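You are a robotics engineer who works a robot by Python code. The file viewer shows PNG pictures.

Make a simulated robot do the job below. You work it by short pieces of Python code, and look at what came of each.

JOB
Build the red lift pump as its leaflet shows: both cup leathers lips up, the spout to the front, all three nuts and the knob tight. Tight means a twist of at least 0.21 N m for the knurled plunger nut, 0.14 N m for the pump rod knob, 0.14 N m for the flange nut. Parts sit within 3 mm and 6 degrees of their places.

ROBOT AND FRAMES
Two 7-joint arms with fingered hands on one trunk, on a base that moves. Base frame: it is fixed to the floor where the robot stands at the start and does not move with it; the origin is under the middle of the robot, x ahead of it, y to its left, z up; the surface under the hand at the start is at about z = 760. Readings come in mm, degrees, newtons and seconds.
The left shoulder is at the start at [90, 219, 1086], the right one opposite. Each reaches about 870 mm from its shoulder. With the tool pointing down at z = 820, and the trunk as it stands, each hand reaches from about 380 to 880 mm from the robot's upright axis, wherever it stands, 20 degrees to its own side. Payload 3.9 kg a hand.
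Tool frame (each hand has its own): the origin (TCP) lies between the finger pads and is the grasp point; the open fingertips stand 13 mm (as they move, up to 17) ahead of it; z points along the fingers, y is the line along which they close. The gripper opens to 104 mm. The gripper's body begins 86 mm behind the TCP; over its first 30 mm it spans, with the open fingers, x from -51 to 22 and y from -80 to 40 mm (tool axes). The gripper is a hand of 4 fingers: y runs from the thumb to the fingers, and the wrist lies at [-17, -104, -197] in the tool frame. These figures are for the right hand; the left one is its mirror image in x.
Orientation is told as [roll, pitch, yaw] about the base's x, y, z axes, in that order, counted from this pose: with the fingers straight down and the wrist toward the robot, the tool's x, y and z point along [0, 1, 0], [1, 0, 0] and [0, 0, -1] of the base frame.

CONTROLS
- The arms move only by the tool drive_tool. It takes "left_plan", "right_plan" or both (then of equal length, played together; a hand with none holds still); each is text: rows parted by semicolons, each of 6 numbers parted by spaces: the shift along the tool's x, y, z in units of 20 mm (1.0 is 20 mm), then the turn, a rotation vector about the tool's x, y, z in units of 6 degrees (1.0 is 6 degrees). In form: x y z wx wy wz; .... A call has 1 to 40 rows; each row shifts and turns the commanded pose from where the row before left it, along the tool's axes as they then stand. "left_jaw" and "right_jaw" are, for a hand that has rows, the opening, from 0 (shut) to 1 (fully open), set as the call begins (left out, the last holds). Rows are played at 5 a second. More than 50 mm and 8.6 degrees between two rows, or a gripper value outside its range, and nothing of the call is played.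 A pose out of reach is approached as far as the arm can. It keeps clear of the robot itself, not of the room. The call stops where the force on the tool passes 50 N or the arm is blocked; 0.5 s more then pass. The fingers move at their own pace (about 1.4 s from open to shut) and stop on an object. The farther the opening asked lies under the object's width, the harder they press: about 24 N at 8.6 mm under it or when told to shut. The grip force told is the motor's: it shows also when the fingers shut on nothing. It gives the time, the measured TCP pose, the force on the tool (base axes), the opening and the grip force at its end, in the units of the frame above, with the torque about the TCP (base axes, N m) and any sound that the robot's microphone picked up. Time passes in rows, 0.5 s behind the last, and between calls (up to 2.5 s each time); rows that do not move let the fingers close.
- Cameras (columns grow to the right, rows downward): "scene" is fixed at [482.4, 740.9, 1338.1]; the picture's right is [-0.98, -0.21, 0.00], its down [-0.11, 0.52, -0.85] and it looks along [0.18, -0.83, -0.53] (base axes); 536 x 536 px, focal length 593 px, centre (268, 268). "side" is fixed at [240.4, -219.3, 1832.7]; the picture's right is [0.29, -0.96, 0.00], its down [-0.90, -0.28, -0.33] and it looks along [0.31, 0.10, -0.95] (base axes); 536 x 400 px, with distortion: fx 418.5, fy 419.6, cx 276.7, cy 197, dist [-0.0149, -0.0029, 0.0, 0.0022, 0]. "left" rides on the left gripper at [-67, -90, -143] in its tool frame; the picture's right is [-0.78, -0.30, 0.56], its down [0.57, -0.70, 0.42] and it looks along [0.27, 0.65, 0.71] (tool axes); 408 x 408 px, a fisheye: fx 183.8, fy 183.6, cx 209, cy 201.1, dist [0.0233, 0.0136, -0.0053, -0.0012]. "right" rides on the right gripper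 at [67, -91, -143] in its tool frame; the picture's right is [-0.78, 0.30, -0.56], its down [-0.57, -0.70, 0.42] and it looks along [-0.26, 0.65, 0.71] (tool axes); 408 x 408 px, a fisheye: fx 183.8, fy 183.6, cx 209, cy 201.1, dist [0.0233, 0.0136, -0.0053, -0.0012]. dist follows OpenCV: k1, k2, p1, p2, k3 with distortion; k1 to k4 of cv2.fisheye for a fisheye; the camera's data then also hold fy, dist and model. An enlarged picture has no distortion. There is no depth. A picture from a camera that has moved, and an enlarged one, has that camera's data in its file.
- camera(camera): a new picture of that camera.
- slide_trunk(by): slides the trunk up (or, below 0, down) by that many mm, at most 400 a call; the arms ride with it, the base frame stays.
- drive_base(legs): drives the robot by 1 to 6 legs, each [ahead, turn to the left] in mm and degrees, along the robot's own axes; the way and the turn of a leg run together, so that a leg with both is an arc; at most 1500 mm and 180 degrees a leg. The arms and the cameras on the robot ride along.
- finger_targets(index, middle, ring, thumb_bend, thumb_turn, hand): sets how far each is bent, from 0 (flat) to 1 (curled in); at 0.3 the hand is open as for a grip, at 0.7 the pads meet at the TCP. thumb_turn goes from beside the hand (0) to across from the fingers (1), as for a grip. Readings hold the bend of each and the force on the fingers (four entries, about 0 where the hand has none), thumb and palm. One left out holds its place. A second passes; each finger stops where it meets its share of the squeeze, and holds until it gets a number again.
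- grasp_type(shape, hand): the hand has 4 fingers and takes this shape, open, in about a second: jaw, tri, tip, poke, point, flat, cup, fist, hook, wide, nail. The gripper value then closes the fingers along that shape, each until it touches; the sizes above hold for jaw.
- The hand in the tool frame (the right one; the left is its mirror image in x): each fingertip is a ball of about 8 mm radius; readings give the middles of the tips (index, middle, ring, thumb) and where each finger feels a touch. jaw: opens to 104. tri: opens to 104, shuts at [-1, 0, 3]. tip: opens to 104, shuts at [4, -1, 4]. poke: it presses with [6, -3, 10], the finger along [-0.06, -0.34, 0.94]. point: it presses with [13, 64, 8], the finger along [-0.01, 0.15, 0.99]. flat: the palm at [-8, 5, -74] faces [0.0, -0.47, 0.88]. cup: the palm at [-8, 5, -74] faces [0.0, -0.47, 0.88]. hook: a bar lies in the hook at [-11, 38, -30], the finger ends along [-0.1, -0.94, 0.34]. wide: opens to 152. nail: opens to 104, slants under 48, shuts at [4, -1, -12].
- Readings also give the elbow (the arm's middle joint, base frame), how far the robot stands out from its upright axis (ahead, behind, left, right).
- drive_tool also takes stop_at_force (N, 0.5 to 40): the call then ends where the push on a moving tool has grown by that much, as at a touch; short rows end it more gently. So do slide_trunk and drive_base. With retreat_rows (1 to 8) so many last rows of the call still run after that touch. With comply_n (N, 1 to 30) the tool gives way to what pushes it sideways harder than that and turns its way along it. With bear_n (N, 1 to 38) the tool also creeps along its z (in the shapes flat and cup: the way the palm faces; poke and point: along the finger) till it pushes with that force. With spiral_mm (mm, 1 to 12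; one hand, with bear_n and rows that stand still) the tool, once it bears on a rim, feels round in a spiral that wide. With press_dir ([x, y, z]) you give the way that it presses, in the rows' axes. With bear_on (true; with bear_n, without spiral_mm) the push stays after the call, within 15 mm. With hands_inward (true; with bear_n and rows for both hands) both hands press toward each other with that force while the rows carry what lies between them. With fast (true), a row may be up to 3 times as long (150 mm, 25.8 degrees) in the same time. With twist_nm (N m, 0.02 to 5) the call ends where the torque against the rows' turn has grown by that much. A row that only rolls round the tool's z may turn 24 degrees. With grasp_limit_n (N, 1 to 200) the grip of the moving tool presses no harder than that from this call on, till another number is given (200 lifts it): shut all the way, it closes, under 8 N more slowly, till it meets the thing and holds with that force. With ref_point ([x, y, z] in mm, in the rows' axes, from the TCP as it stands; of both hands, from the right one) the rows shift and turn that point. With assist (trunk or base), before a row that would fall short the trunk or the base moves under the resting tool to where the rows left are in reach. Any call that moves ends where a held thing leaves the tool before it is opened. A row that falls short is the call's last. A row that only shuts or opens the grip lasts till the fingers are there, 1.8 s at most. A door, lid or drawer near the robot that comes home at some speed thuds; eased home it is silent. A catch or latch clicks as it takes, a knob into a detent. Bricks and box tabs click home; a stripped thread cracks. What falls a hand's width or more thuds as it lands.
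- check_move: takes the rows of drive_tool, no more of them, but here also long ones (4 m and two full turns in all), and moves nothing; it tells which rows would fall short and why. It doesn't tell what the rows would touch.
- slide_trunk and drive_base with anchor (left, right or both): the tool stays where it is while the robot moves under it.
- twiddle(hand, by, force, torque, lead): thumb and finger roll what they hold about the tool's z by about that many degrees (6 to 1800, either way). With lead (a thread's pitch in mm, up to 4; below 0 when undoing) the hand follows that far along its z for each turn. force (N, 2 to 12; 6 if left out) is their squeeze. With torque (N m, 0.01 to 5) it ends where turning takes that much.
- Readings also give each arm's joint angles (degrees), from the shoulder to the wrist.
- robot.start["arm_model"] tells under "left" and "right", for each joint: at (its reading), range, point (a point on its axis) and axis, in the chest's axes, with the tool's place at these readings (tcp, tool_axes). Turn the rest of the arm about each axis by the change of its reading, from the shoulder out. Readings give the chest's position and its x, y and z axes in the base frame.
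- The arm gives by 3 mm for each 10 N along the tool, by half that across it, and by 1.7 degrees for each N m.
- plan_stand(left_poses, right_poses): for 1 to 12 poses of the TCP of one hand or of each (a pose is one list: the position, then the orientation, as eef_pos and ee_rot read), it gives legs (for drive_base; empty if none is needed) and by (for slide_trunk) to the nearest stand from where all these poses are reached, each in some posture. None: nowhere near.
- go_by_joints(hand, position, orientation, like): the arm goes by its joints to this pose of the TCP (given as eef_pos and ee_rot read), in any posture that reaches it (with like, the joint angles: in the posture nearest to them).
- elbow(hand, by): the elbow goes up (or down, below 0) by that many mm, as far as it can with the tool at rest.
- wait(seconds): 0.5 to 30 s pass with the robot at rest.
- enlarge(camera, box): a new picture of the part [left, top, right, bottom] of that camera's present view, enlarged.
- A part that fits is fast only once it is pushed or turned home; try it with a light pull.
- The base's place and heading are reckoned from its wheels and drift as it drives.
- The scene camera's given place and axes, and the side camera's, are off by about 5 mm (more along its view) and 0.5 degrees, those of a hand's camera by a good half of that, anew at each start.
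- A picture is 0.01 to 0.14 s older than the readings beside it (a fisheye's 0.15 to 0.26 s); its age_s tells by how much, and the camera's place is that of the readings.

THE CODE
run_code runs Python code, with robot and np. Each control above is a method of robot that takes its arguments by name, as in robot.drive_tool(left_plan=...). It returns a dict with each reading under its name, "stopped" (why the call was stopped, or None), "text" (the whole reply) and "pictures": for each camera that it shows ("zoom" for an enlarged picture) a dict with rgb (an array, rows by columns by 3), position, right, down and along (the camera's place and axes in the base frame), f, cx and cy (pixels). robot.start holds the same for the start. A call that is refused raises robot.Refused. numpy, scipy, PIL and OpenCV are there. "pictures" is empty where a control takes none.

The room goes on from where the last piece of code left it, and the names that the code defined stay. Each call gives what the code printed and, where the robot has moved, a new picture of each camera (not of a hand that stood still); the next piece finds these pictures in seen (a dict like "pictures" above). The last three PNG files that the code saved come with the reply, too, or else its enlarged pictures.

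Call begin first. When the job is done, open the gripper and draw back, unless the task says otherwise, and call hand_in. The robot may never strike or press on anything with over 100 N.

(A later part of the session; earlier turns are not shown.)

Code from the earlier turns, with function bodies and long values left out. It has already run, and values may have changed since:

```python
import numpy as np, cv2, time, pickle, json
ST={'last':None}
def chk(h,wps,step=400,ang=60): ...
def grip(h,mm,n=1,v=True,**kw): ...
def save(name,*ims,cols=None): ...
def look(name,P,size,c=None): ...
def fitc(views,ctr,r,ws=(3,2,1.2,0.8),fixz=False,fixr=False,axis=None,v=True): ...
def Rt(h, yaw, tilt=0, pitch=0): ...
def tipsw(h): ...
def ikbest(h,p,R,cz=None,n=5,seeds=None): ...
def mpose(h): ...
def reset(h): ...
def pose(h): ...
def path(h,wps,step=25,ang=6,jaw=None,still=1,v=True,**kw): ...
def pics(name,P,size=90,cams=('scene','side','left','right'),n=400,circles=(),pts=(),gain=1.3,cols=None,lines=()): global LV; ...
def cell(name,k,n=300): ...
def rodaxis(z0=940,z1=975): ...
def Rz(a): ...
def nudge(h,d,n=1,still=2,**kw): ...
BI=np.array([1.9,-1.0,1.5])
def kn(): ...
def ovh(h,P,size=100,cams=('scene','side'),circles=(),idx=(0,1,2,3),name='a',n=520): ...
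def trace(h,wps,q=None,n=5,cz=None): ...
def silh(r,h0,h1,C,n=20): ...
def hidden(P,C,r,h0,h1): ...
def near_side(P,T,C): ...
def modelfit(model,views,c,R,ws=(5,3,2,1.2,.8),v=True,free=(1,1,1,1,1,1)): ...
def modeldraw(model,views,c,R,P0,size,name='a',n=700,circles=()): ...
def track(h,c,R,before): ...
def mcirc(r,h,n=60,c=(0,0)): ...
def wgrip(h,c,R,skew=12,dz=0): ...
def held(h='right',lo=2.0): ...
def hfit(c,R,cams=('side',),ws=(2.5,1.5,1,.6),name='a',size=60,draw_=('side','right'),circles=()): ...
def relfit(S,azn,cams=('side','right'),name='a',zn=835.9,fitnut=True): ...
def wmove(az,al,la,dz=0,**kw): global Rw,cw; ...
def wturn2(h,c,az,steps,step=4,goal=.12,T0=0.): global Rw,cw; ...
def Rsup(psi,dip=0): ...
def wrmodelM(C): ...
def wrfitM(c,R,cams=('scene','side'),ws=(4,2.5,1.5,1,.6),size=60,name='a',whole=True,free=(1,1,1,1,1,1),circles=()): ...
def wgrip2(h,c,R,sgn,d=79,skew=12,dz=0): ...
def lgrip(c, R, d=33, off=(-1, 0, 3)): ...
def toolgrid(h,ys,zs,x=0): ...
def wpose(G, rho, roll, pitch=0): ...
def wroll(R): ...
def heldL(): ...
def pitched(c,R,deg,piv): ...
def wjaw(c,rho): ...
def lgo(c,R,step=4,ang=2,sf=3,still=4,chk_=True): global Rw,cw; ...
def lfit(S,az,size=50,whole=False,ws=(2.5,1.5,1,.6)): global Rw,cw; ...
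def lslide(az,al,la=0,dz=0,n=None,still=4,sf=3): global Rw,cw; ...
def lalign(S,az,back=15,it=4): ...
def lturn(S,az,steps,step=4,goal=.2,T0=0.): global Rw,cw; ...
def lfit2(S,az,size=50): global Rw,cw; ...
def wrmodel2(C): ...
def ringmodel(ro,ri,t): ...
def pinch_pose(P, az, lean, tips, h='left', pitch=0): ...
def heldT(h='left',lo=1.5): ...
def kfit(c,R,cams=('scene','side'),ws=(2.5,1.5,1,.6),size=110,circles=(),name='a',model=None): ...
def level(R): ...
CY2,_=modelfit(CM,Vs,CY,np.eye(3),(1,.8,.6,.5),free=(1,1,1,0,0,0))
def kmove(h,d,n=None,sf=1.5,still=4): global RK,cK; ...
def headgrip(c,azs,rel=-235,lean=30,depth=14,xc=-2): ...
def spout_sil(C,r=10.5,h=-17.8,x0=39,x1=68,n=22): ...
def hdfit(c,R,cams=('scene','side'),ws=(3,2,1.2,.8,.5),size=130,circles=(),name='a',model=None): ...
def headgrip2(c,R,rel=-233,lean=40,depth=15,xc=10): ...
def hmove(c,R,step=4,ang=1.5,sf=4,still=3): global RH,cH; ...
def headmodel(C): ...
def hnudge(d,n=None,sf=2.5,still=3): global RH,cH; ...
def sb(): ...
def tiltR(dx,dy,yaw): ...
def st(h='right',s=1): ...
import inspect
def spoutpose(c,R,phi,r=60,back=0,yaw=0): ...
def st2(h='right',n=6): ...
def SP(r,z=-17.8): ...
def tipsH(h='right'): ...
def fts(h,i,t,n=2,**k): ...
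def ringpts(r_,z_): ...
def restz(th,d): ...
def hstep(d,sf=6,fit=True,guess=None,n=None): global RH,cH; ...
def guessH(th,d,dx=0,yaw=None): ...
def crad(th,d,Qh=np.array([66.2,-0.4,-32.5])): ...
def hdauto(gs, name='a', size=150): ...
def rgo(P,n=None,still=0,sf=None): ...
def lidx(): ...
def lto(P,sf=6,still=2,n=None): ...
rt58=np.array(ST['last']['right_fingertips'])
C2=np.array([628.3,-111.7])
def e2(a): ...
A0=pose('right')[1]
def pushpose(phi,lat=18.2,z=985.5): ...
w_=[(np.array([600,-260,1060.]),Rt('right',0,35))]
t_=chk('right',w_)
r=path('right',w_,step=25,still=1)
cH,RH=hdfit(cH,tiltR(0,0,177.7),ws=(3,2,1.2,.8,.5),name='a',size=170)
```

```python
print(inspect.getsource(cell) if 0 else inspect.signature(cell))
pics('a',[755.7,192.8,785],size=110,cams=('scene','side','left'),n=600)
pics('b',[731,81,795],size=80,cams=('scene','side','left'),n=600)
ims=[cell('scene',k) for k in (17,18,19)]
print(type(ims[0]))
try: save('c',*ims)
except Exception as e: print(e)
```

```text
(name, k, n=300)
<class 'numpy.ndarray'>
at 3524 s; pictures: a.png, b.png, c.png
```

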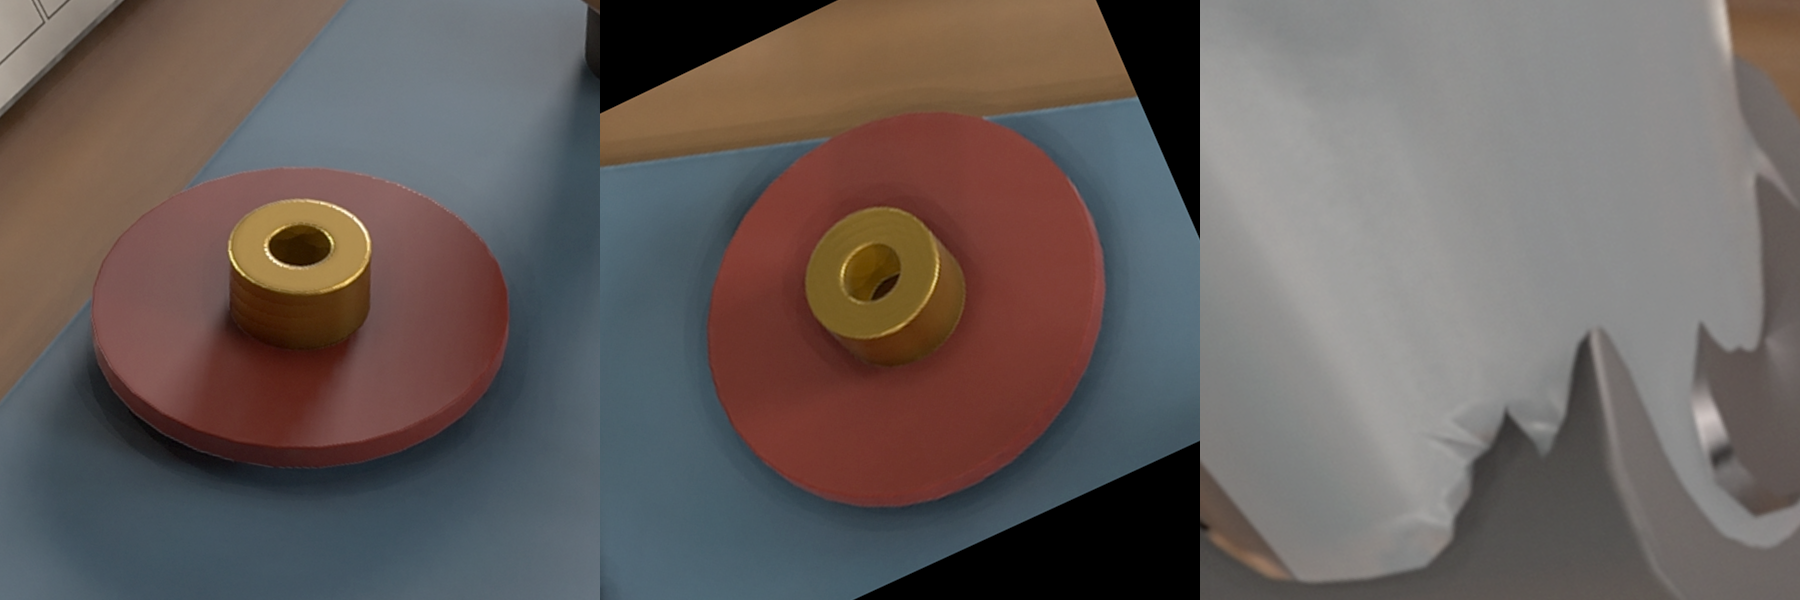

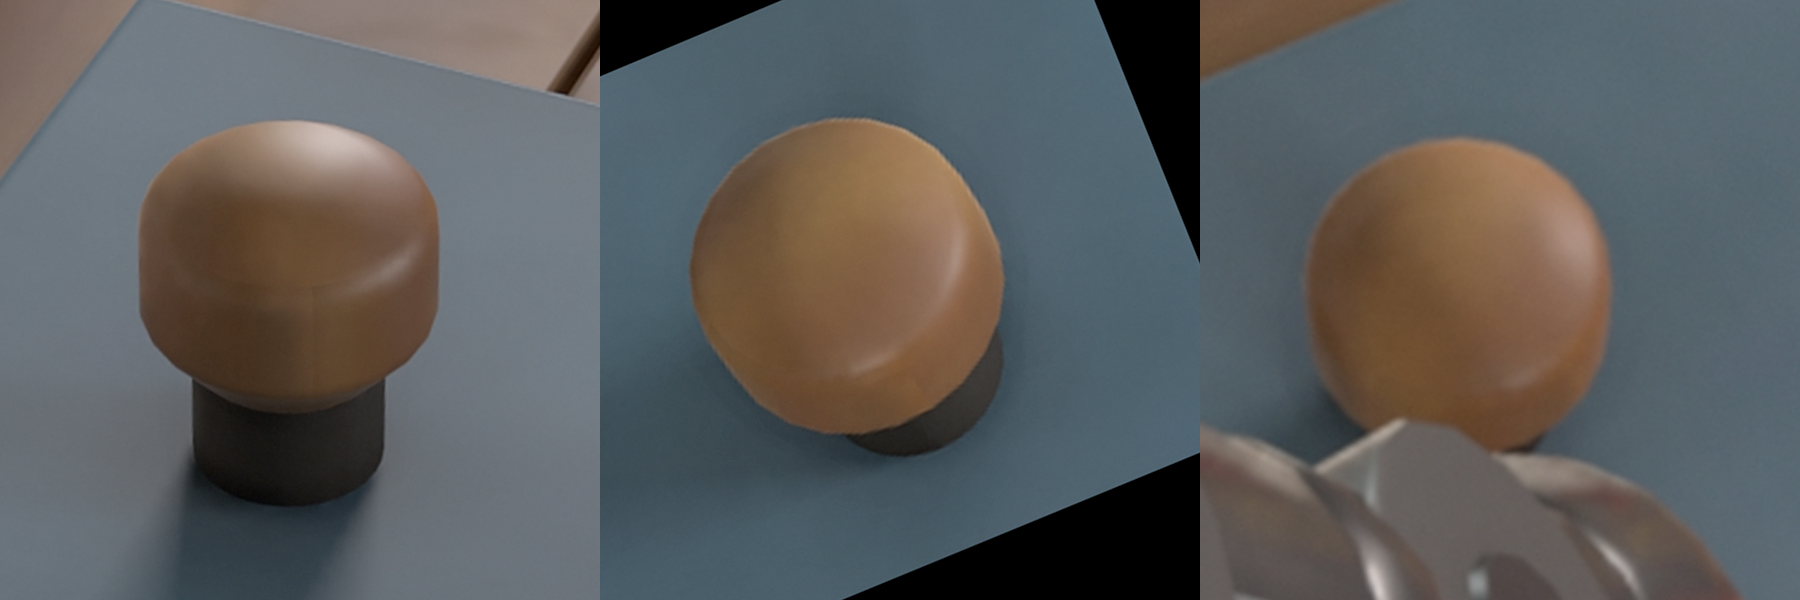

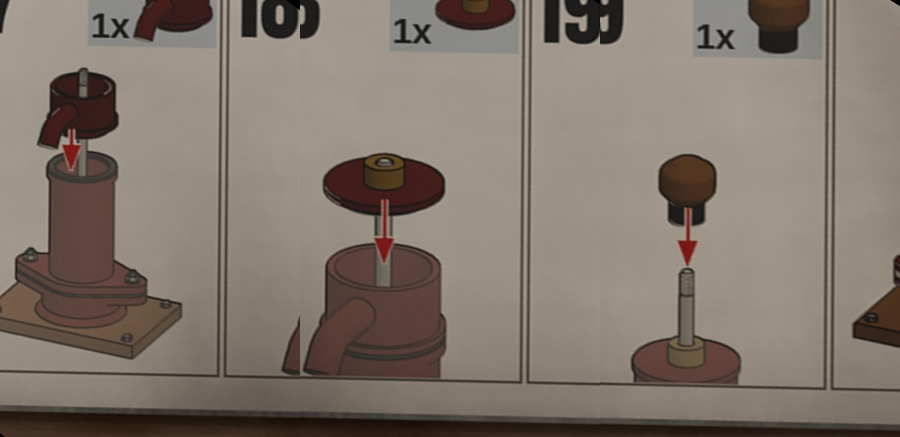

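```python
V=[look(k,[755.7,192.8,788],100) for k in ('scene','side')]
a1=fitc(V,[755.7,192.8,785],38); a2=fitc(V,[755.7,192.8,798],13,ws=(1.5,1,.6)); a3=fitc(V,[755.7,192.8,798],5.9,ws=(1.2,.8,.5))
print(a1,a2,a3)
def lidmodel(C):
    P,T=mcirc(38,0,90); k=~hidden(P,C,13,0,13); L=[(P[k],T[k]),near_side(*mcirc(38,-4.4,90),C),mcirc(12.9,13,40),mcirc(5.9,13,20),silh(13,1,12,C,8)]
    return np.vstack([l[0] for l in L]),np.vstack([l[1] for l in L])
def ldfit(c,R,cams=('scene','side'),ws=(3,2,1.2,.8,.5),size=110,circles=(),name='a'):
    Vs=[look(k,c,130) for k in cams]
    c,R=modelfit(lidmodel,Vs,c,R,ws,free=(1,1,1,1,1,0)); modeldraw(lidmodel,Vs,c,R,c,size,name=name,n=750,circles=circles); return c,R
cL,RL=ldfit(np.array([755.7,192.8,785]),np.eye(3))
```

```text
fit [755.59 193.09 784.63  38.17] n 97 med 0.06
fit [755.61 192.95 798.28  13.04] n 119 med 0.06
fit [755.63 192.91 798.33   5.61] n 120 med 0.09
[755.59 193.09 784.63  38.17] [755.61 192.95 798.28  13.04] [755.63 192.91 798.33   5.61]
fit c [755.65 193.05 784.55] tilt(dx,dy deg) [-0.4  -0.09] yaw -0.0 n 412 med 0.13
at 3524 s; pictures: a.png
```

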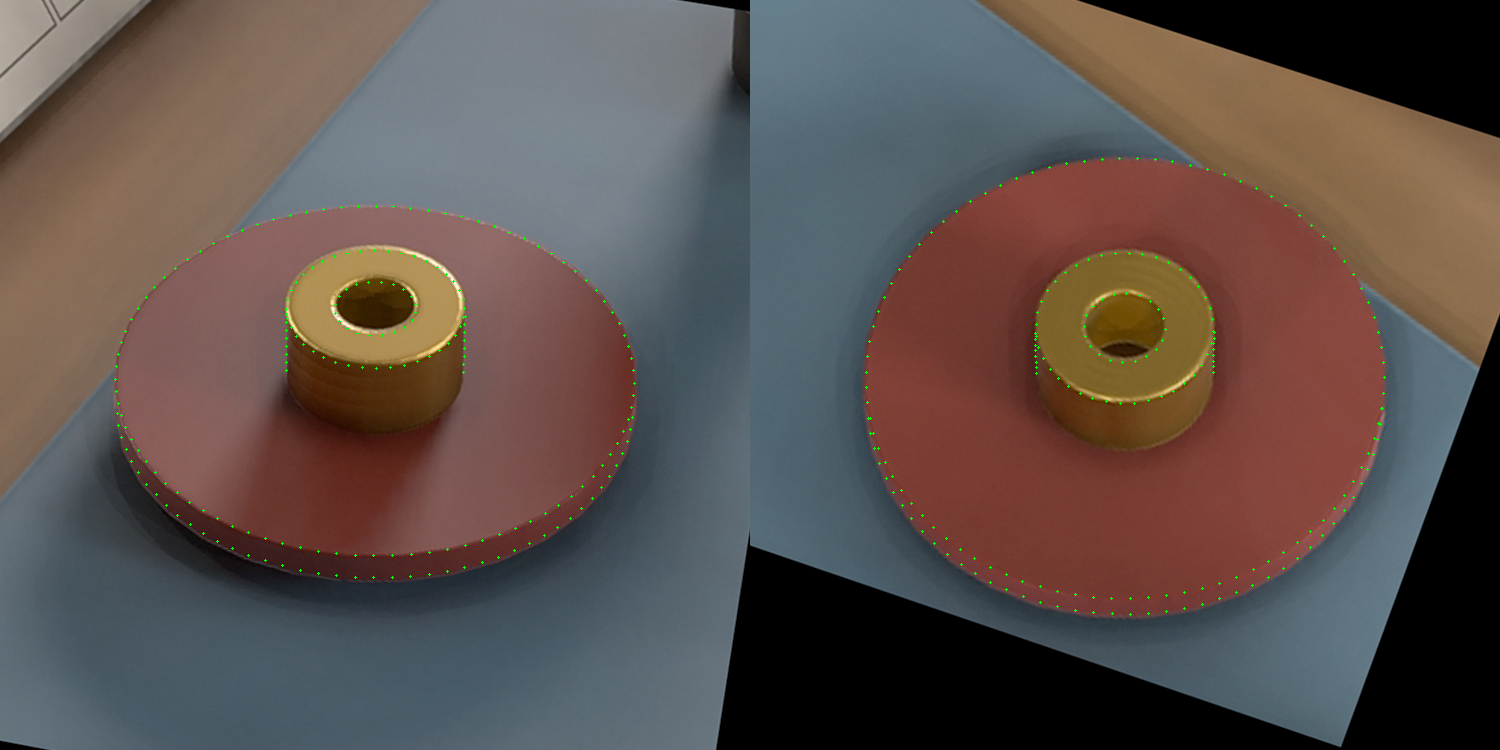

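```python
def lidmodel(C):
    P,T=mcirc(38.1,0,90); k=~hidden(P,C,13,0,13.7); L=[(P[k],T[k]),near_side(*mcirc(38.1,-5,90),C),mcirc(13,13.7,40),mcirc(5.6,13.7,20),silh(13,1,12,C,8)]
    return np.vstack([l[0] for l in L]),np.vstack([l[1] for l in L])
cL,RL=ldfit(cL,np.eye(3))
r=grip('left',26,n=2,grasp_limit_n=12); lt26=np.array(ST['last']['left_fingertips'])
r=grip('left',44,n=2); lt44=np.array(ST['last']['left_fingertips'])
ql=ST['last']['left_joint angles']
for az in (0,20,40,60,80):
    for nm,P_ in (('pick',cL+[0,0,8.5]),('top',[628.5,-111.3,1110]),('end',[628.5,-111.3,1018.5])):
        p_,A_=pinch_pose(P_,az,30,lt26,'left')
        o=ikbest('left',p_,A_,seeds=[ql,[90,50,-90,80,-110,50,-60]])
        print(az,nm,(p_+A_@[17,-104,-197]).round(0),[(round(m),np.round(q).astype(int).tolist(),np.round(el).astype(int).tolist()) for m,q,el in o[:1]])
```

```text
fit c [755.63 193.05 784.48] tilt(dx,dy deg) [-0.26 -0.2 ] yaw -0.0 n 418 med 0.07
l t=3525.1 p=[600.2, 170.0, 1149.8] rpy=[-34.9, 0.2, 0.1] F=[0.4, -0.5, -0.6] T=[-0.02, 0.05, -0.01] w=26.5 g=0.1 ff=[0.0, 0.0, 0.1, 0.0, 0.0, 0.1] j7:29
   tips=[[-8.9, 19.6, 4.0], [10.9, -2.9, -45.4], [29.8, -6.3, -53.9], [0.0, -22.0, 3.1]] bend=[0.61, 0.93, 0.95, 0.6, 1.0]
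l t=3526.1 p=[600.2, 170.0, 1149.8] rpy=[-34.9, 0.2, 0.1] F=[0.0, 0.0, -0.1] T=[0.0, -0.03, -0.01] w=42.5 g=0.0 ff=[0.1, 0.0, 0.0, 0.1, 0.1, 0.0] j7:29
   tips=[[-8.8, 28.7, 4.5], [10.9, -2.9, -45.4], [29.8, -6.3, -53.9], [0.3, -31.2, 2.6]] bend=[0.53, 0.93, 0.95, 0.56, 1.0]
0 pick [644. 292. 964.] []
0 top [ 517.  -12. 1281.] [(62, [101, 42, -85, 81, -99, 53, -90], [359, 289, 1319])]
0 end [ 517.  -12. 1189.] [(56, [95, 38, -90, 81, -108, 46, -83], [369, 282, 1284])]
20 pick [617. 249. 964.] [(40, [60, 41, -80, 42, -102, 23, -115], [331, 343, 1126])]
20 top [ 490.  -55. 1281.] [(51, [108, 37, -90, 81, -105, 64, -63], [358, 253, 1346])]
20 end [ 490.  -55. 1189.] [(51, [102, 32, -95, 81, -113, 59, -55], [371, 242, 1309])]
40 pick [607. 199. 964.] [(42, [72, 38, -99, 48, -122, 34, -62], [356, 315, 1166])]
40 top [ 480. -105. 1281.] [(39, [114, 28, -95, 75, -102, 76, -44], [354, 202, 1361])]
40 end [ 480. -105. 1189.] [(44, [107, 23, -98, 75, -109, 71, -37], [368, 191, 1319])]
60 pick [614. 149. 964.] [(41, [76, 30, -103, 43, -121, 49, -42], [367, 274, 1165])]
60 top [ 487. -156. 1281.] [(28, [118, 17, -99, 62, -95, 87, -32], [346, 145, 1360])]
60 end [ 487. -156. 1189.] [(32, [109, 12, -101, 61, -101, 83, -26], [360, 137, 1312])]
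80 pick [638. 104. 964.] [(22, [73, 17, -97, 24, -121, 62, -36], [365, 214, 1138])]
80 top [ 511. -201. 1281.] [(16, [117, 4, -102, 41, -89, 99, -25], [334, 87, 1332])]
80 end [ 511. -201. 1189.] [(21, [108, 0, -102, 41, -95, 94, -19], [345, 83, 1281])]
at 3526 s; pictures: scene, left, side, a.png
```

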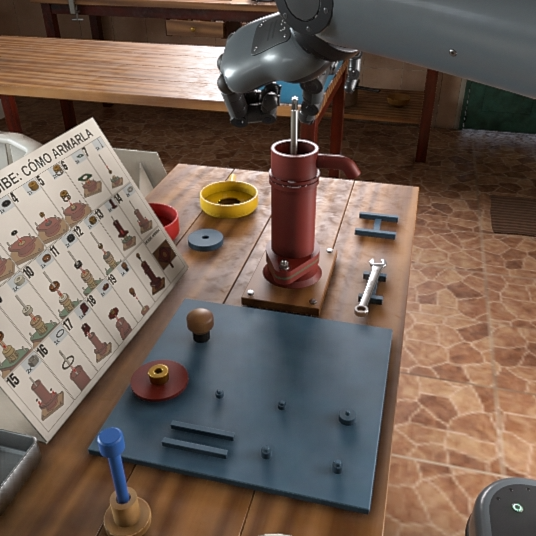

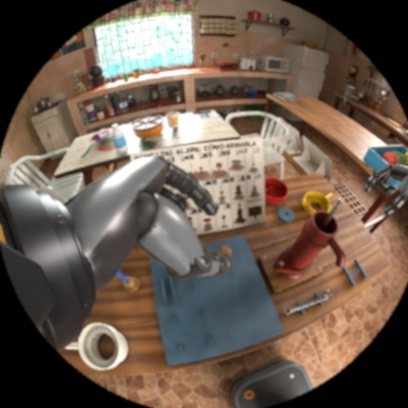

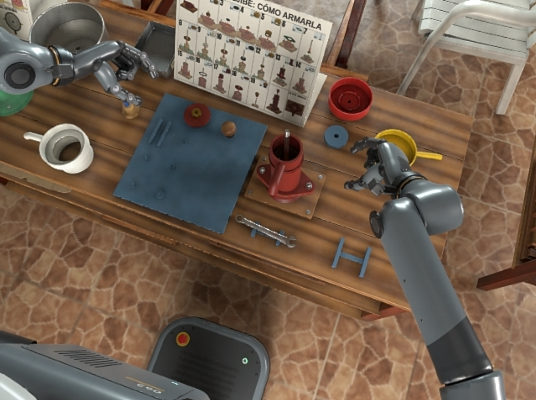

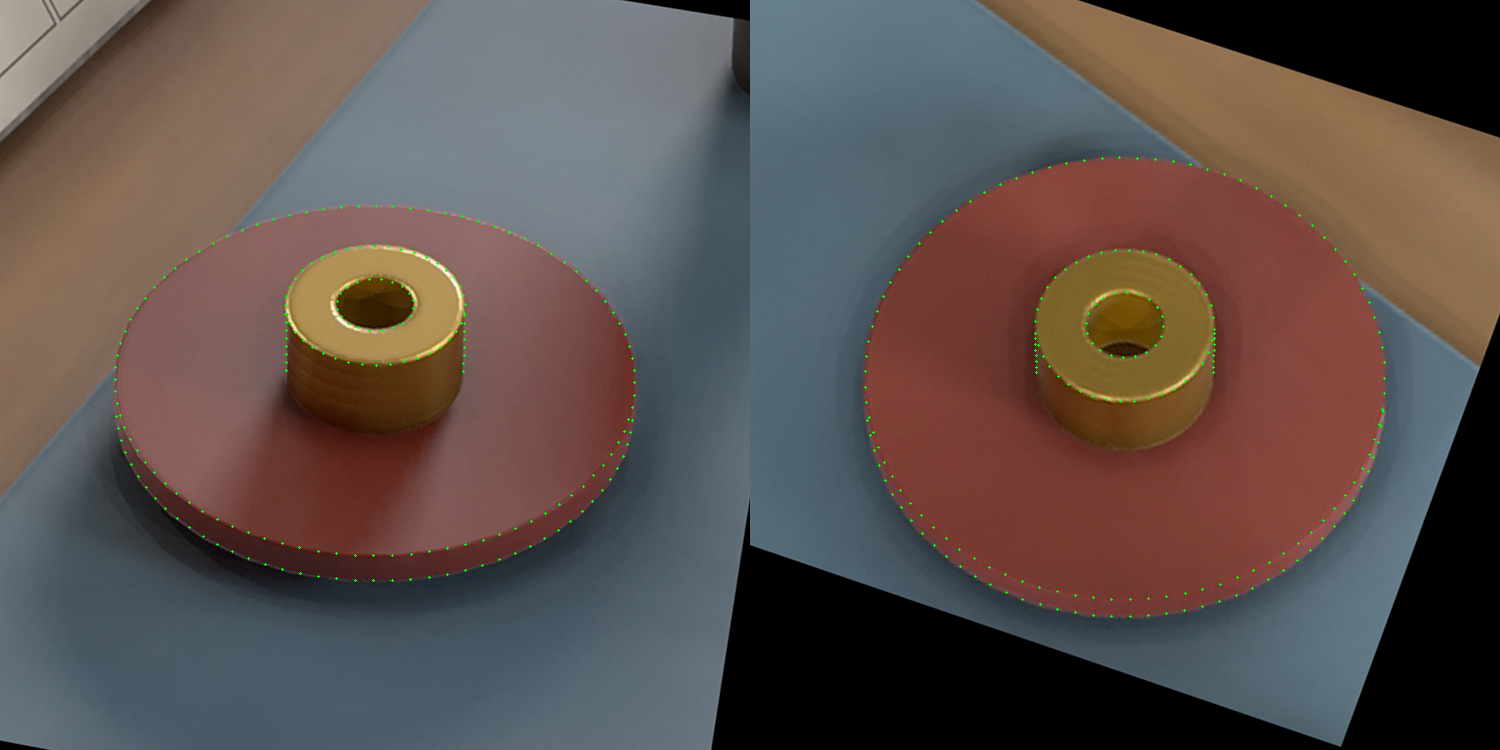

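```python
pB,AB=pinch_pose(cL+[0,0,8.5],40,30,lt26,'left')
w_=[(pB+[-60,-10,230],AB),(pB+[0,0,60],AB),(pB+[0,0,12],AB)]; t_=chk('left',w_+[(pB,AB)]); print(t_); assert 'every row' in t_
r=path('left',w_,step=30,still=3)
print(tipsw('left')[[0,3]]+BI-cL)
ovh('left',cL+[0,0,12],size=100,cams=('scene','side','left'),idx=(0,3),n=600,circles=[(cL+[0,0,13.7],13,np.array([0,0,1.]))],name='b')
```

```text
every row is in reach
left fingertips at the last pose, as now bent (base frame): [[777.0, 214.0, 791.0], [726.0, 218.0, 827.0], [708.0, 228.0, 825.0], [733.0, 173.0, 793.0]]
l t=3530.4 p=[752.5, 196.1, 805.3] rpy=[-29.8, 5.0, 50.8] F=[-0.2, 0.8, 0.4] T=[0.0, 0.0, 0.01] w=42.6 g=0.0 ff=[0.0, 0.0, 0.1, 0.0, 0.1, 0.0] j5:26
[[ 23.6   18.98  19.89]
 [-21.02 -21.98  22.24]]
at 3530 s; pictures: scene, left, side, b.png
```

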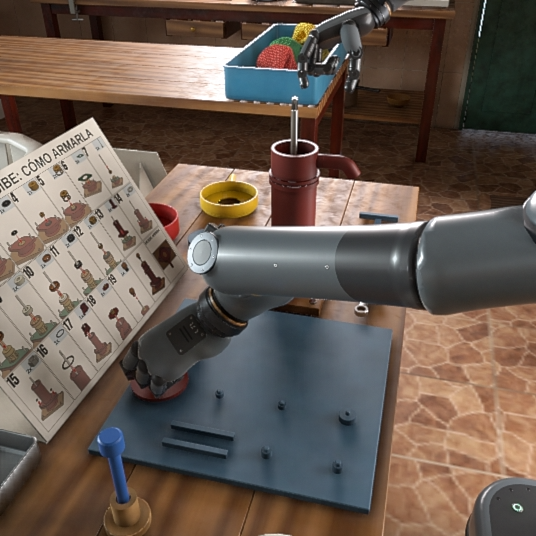

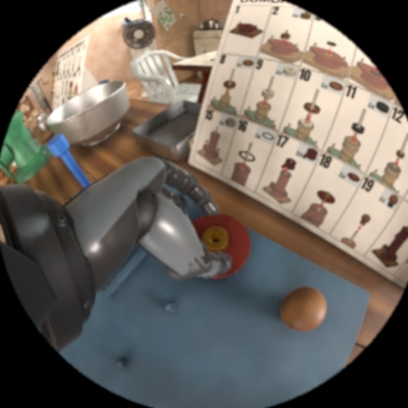

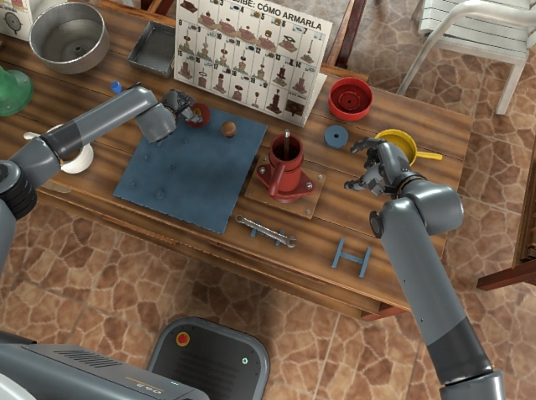

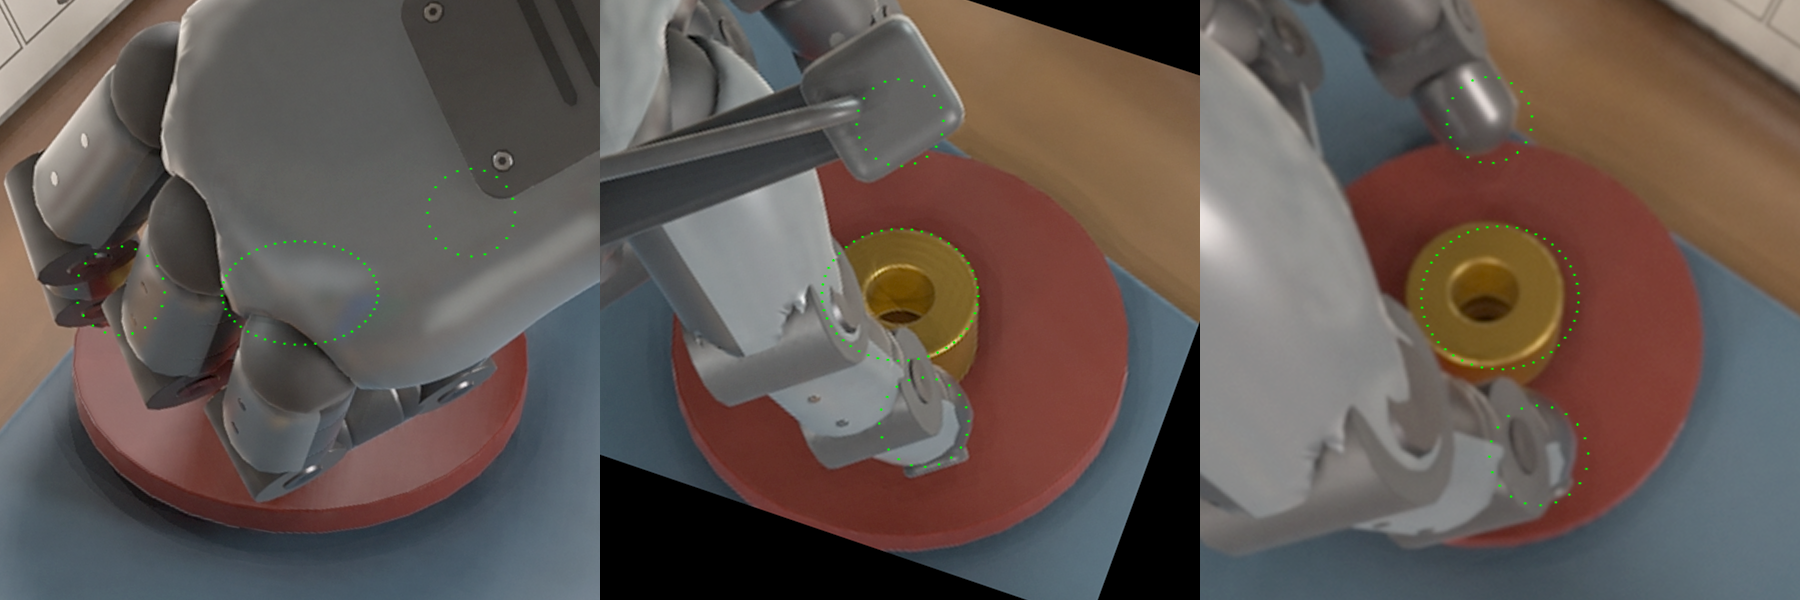

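```python
r=grip('left',35,n=2)
p,A=mpose('left'); m=p+BI+A@(lt26[0]+lt26[3])/2; print('mid-c',m-cL)
r=nudge('left',np.r_[(cL-m)[:2]*0.7,-15],n=10,still=2,stop_at_force=2); print(r['stopped'],r['left_finger forces'],r['left_contact_force'])
print(tipsw('left')[[0,3]]+BI-cL)
st2('left',2)
```

```text
l t=3531.5 p=[752.7, 196.1, 805.5] rpy=[-29.8, 5.0, 50.8] F=[-0.5, -0.2, -0.9] T=[0.0, -0.02, 0.01] w=35.4 g=0.0 ff=[0.0, 0.1, 0.0, 0.0, 0.1, 0.0] j5:26
   tips=[[-9.1, 24.4, 4.0], [11.0, -2.4, -45.4], [29.8, -6.3, -53.9], [-0.2, -26.0, 2.9]] bend=[0.57, 0.93, 0.95, 0.56, 1.0]
mid-c [ 2.53 -2.49 21.76]
  >> stopped in row 10 (left hand): the force on the tool changed by as much as was asked; the commanded pose now lies on the row's line, as far along as the tool got
stopped in row 10 (left hand): the force on the tool changed by as much as was asked; the commanded pose now lies on the row's line, as far along as the tool got [0.4, 0.0, 0.1, 0.0, 0.1, 0.0] [-1.1, -0.2, 1.1]
[[ 19.85  18.81   8.34]
 [-18.48 -15.1    9.28]]
F [-0.31, -0.05, 0.56] [-0.5, 0.3, 0.4] T [0.0, -0.01, -0.01] w 36.2 ff [0.5, 0.0, 0.0, 0.0, 0.1, 0.1] p [750.6, 200.1, 792.4]
F [-0.42, -0.28, 0.65] [-0.1, 0.9, -0.5] T [0.02, -0.02, 0.0] w 36.2 ff [0.4, 0.0, 0.0, 0.0, 0.1, 0.0] p [750.6, 200.1, 792.4]
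at 3535 s; pictures: scene, left, side
```

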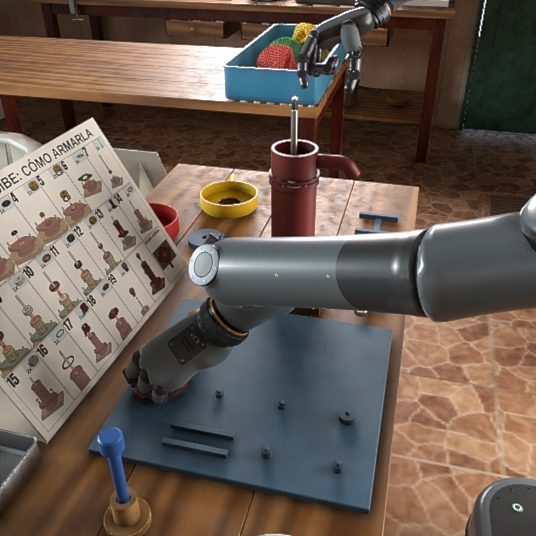

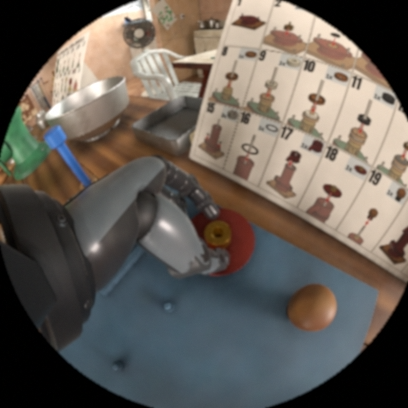

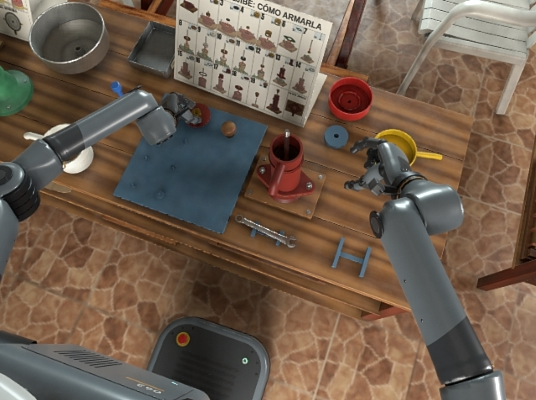

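```python
r=nudge('left',[0.4,-0.6,0.5],n=1,still=1)
fts('left',0.63,0.625,n=4)
ovh('left',cL+[0,0,12],size=80,cams=('side','left'),idx=(0,3),n=700,circles=[(cL+[0,0,13.7],13,np.array([0,0,1.]))],name='b')
print(ST['last']['left_touch'])
```

```text
ft 0.63 0.625 tips [[-8.7, 16.6, 3.8], [-1.4, -20.5, 3.6]] gap 37.8 bend [0.62, 0.93, 0.95, 0.62, 1.0] w 23.1 ff [2.7, 0.1, 0.0, 0.1, 3.0, 0.0] F [-0.3, -0.2, 0.8]
F [-0.23, 0.47, 0.43] [0.0, -0.4, -0.1] T [0.02, -0.02, -0.01] w 23.3 ff [2.5, 0.1, 0.0, 0.0, 2.6, 0.0] p [751.6, 200.3, 794.3]
F [0.17, 0.26, 0.31] [0.0, 0.9, 1.1] T [-0.04, 0.03, -0.01] w 23.3 ff [2.5, 0.0, 0.0, 0.2, 2.3, 0.0] p [751.6, 200.2, 794.3]
F [-0.01, 0.15, 0.73] [0.6, 0.8, 1.0] T [-0.03, 0.01, 0.03] w 23.3 ff [2.5, 0.0, 0.1, 0.0, 2.3, 0.1] p [751.6, 200.2, 794.3]
F [0.45, 0.1, 0.68] [0.3, 0.0, 1.1] T [-0.05, -0.02, 0.04] w 23.3 ff [2.6, 0.1, 0.0, 0.1, 2.3, 0.1] p [751.6, 200.2, 794.3]
[[-7.6, 11.5, 4.3], None, None, [-1.6, -13.1, 3.1]]
at 3539 s; pictures: scene, left, side, b.png
```

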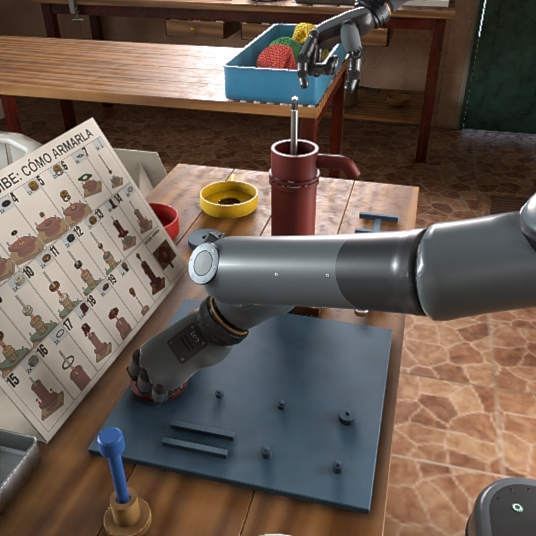

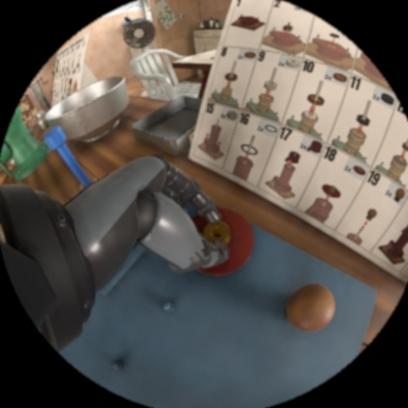

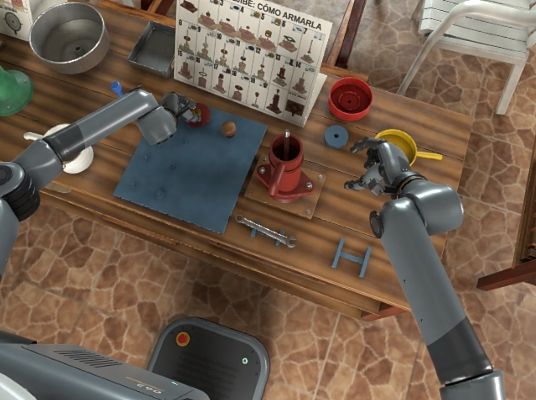

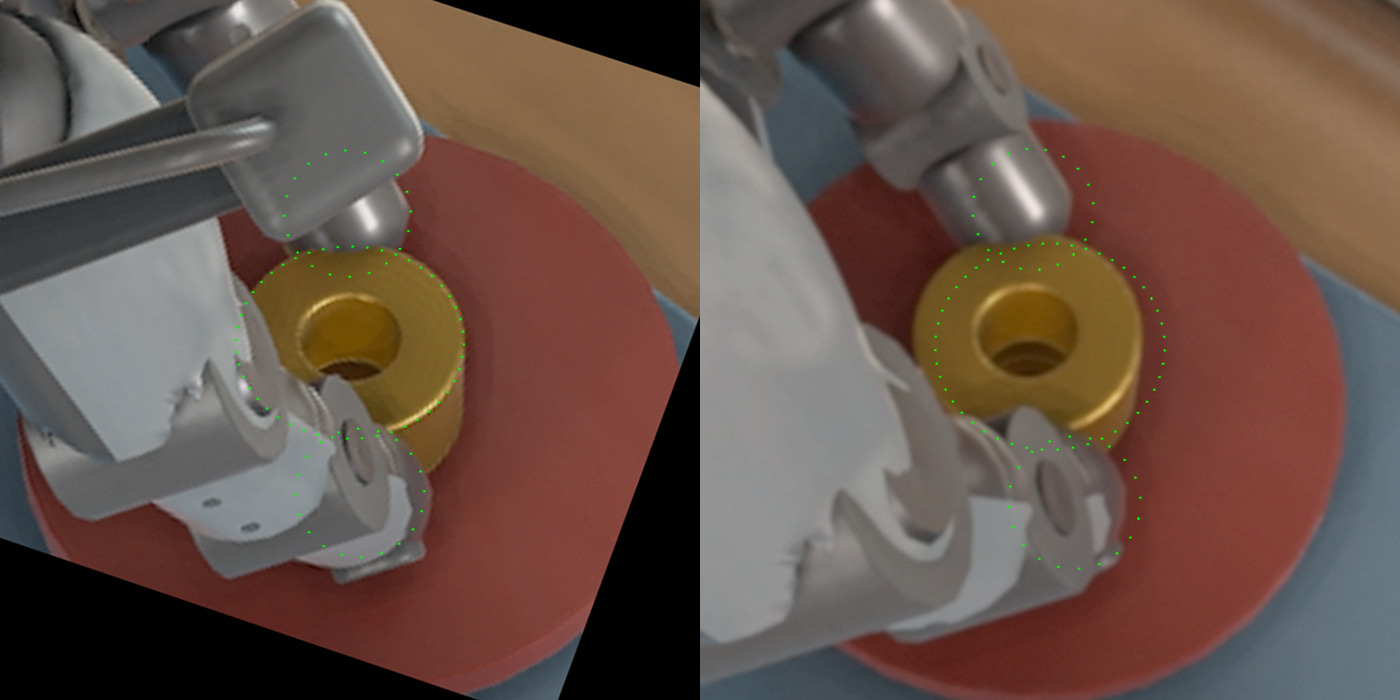

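```python
fts('left',0.70,0.69,n=2)
def lnudge(d,n=None,sf=None,still=2):
    global cL,RL
    bf=pose('left'); kw={} if sf is None else dict(stop_at_force=sf)
    r=nudge('left',d,n=n or max(1,int(np.linalg.norm(d)/4)),still=still,**kw); cL,RL=track('left',cL,RL,bf)
    print(r['stopped'],'F',r.get('left_mean force'),'ff',r['left_finger forces'],'w',r['left_gripper_width']); return r
r=lnudge([0,0,14],n=4,still=3)
cL,RL=ldfit(cL,RL,cams=('side','left'))
```

```text
ft 0.7 0.69 tips [[-8.3, 18.6, 4.2], [-1.2, -20.2, 3.7]] gap 39.4 bend [0.61, 0.93, 0.95, 0.65, 1.0] w 23.0 ff [3.4, 0.0, 0.1, 0.1, 3.7, 0.1] F [-0.8, -0.2, 1.7]
F [-0.35, -0.28, 2.08] [-0.2, -0.3, 2.3] T [-0.03, -0.03, -0.01] w 23.0 ff [3.3, 0.1, 0.0, 0.0, 3.7, 0.0] p [750.0, 198.7, 793.7]
F [-0.6, 0.57, 2.91] [-0.5, 0.1, 2.2] T [-0.03, 0.02, -0.01] w 23.0 ff [3.5, 0.0, 0.0, 0.0, 3.6, 0.1] p [750.0, 198.7, 793.7]
  >> stopped in row 6 (left hand): the held thing left the tool; the commanded pose is now the measured one
stopped in row 6 (left hand): the held thing left the tool; the commanded pose is now the measured one F [-0.86, -0.62, 0.6] ff [0.0, 0.0, 0.0, 0.0, 0.0, 0.0] w 12.5
fit c [753.33 192.62 796.4 ] tilt(dx,dy deg) [-0.01 -4.93] yaw -0.02 n 314 med 0.08
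at 3542 s; pictures: scene, left, side, a.png
```

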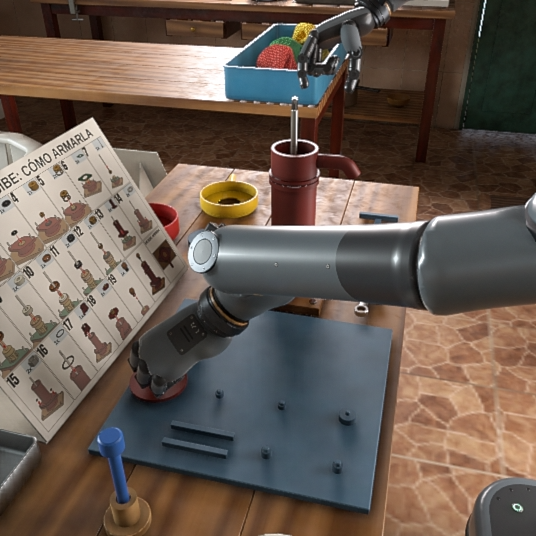

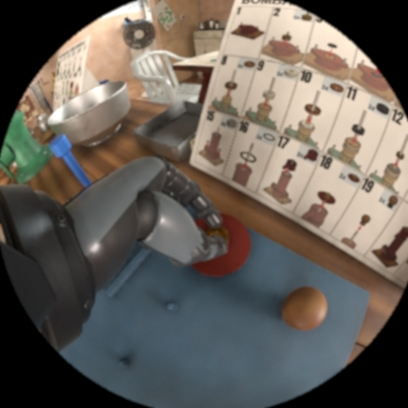

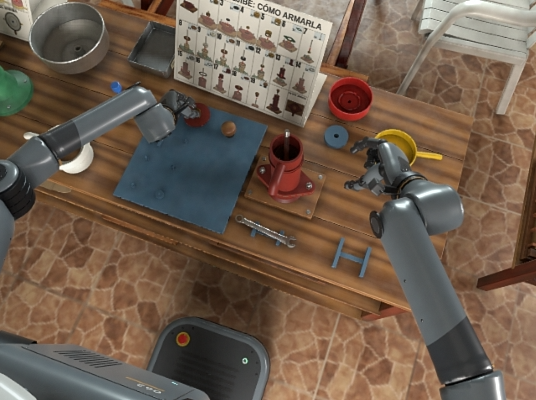

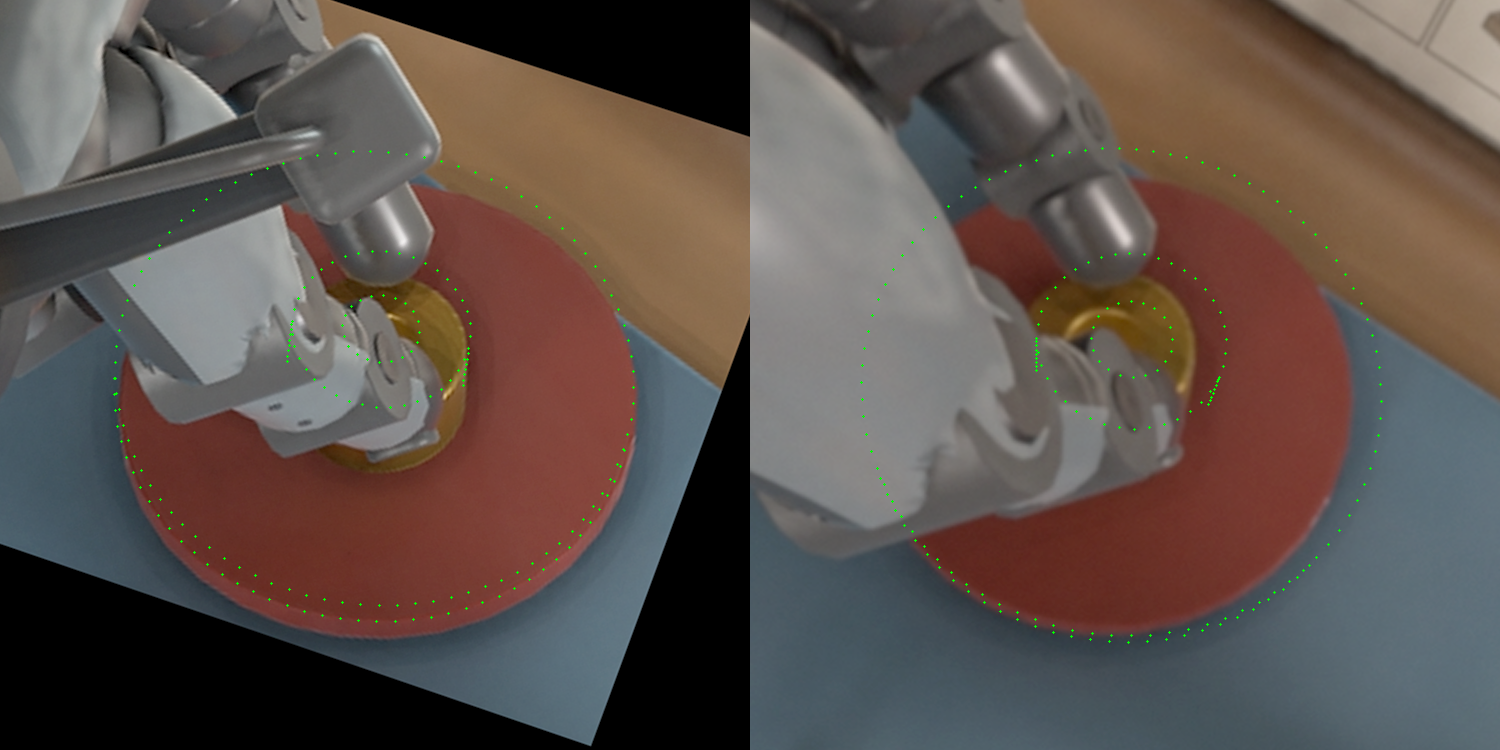

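```python
r=grip('left',44,n=2,grasp_limit_n=20)
r=nudge('left',[0,0,8],n=1,still=2)
V=[look(k,[755.7,192.8,788],100) for k in ('side',)]
cL,RL=modelfit(lidmodel,V,np.array([755.6,193,784.5]),np.eye(3),(4,3,2,1,.6),free=(1,1,0,0,0,0)); modeldraw(lidmodel,V,cL,RL,cL,110,name='a',n=700)
```

```text
l t=3543.3 p=[750.3, 198.4, 806.0] rpy=[-29.8, 5.1, 50.8] F=[0.5, -0.6, 0.7] T=[0.02, 0.0, 0.0] w=43.7 g=0.1 ff=[0.0, 0.0, 0.0, 0.0, 0.0, 0.0] j5:26
   tips=[[-8.3, 29.0, 3.6], [11.0, -2.4, -45.4], [29.8, -6.3, -53.9], [-0.6, -30.5, 3.2]] bend=[0.54, 0.93, 0.95, 0.54, 1.0]
fit c [756.42 194.52 784.5 ] tilt(dx,dy deg) [0. 0.] yaw 0.0 n 145 med 0.1
at 3544 s; pictures: scene, left, side, a.png
```

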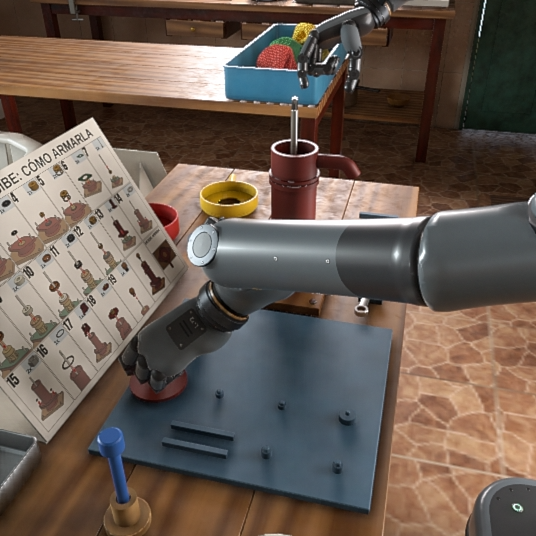

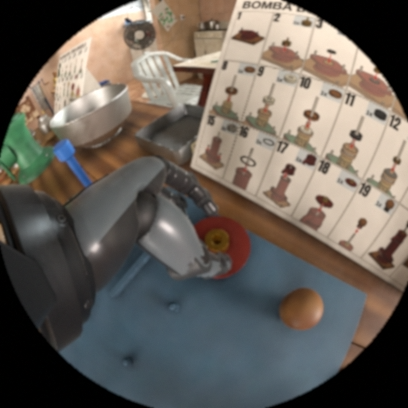

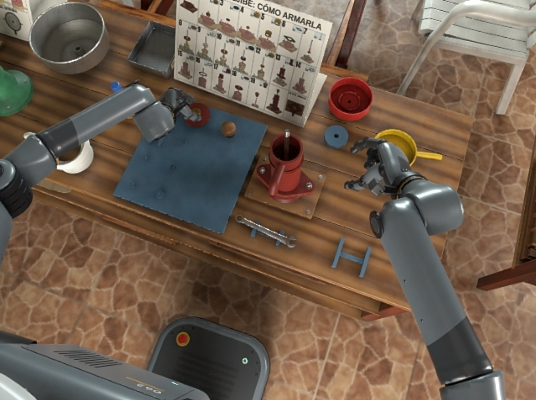

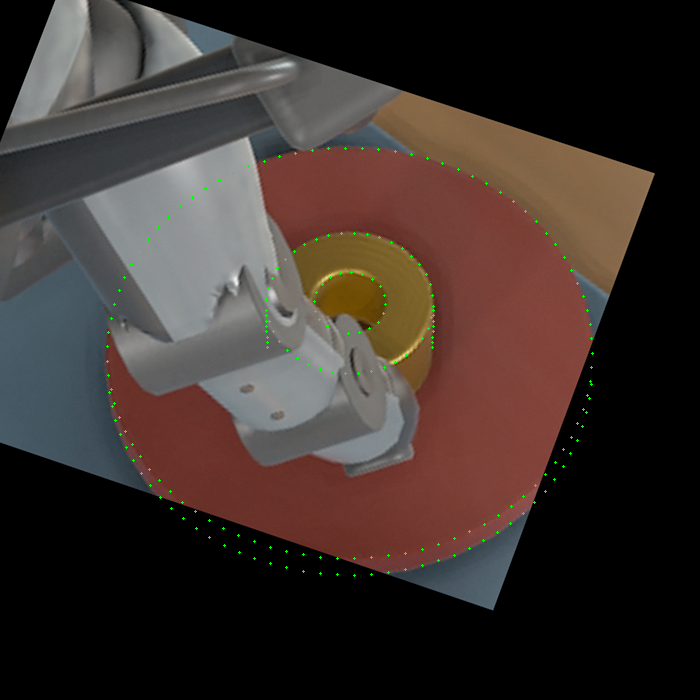

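```python
r=grip('left',35,n=1)
def lmid(T_=None):
    T_=lt26 if T_ is None else T_
    p,A=mpose('left'); return p+BI+A@(T_[0]+T_[3])/2
reset('left'); m=lmid(); print(m-cL)
r=nudge('left',np.r_[(cL-m)[:2],cL[2]+13-m[2]],n=3,still=2); m=lmid(); print(m-cL)
r=nudge('left',np.r_[(cL-m)[:2]*0.6,-7],n=6,still=2,stop_at_force=2); print(lmid()-cL,r['left_finger forces'])
r=grip('left',0,n=5,grasp_limit_n=18); st2('left',2); print(ST['last']['left_touch'],lmid()-cL)
ovh('left',cL+[0,0,12],size=80,cams=('side','left'),idx=(0,3),n=700,circles=[(cL+[0,0,13.7],13,np.array([0,0,1.]))],name='b')
```

```text
l t=3544.9 p=[750.1, 198.8, 813.3] rpy=[-29.8, 5.1, 50.8] F=[0.0, -0.2, 0.5] T=[0.0, -0.02, 0.0] w=32.7 g=0.1 ff=[0.0, 0.0, 0.0, 0.0, 0.0, 0.0] j5:26
   tips=[[-8.9, 22.3, 4.4], [11.0, -2.4, -45.4], [30.1, -6.5, -55.6], [-0.1, -23.2, 2.8]] bend=[0.59, 0.93, 0.95, 0.58, 1.0]
[-0.86 -1.27 29.54]
[ 1.04 -0.97 14.84]
  >> stopped in row 7 (left hand): the force on the tool changed by as much as was asked; the commanded pose now lies on the row's line, as far along as the tool got
[-0.06  0.23  9.04] [0.0, 0.0, 0.0, 0.0, 0.4, 0.1]
l t=3549.4 p=[750.9, 199.9, 793.2] rpy=[-29.7, 5.1, 50.9] F=[0.7, -1.2, 2.5] T=[-0.08, 0.04, 0.0] w=22.3 g=18.3 ff=[10.8, 0.0, 0.0, 0.0, 12.7, 0.0] j5:25
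   tips=[[-7.8, 15.7, 4.5], [11.3, -3.2, -51.3], [29.5, -6.4, -59.3], [-0.3, -19.0, 1.9]] bend=[0.64, 0.97, 0.99, 0.61, 1.0]
F [0.88, -0.89, 1.33] [0.9, -1.3, 1.7] T [-0.07, 0.07, 0.03] w 21.4 ff [14.8, 0.1, 0.0, 0.1, 17.3, 0.1] p [750.8, 199.8, 793.2]
F [0.65, -1.44, 1.85] [0.7, -0.6, 2.0] T [-0.07, 0.05, 0.04] w 21.5 ff [15.1, 0.1, 0.0, 0.1, 17.5, 0.0] p [750.7, 199.8, 793.2]
[[-7.0, 12.1, 3.9], None, None, [0.1, -14.1, 3.8]] [-0.26 -0.26  9.43]
at 3550 s; pictures: scene, left, side, b.png
```

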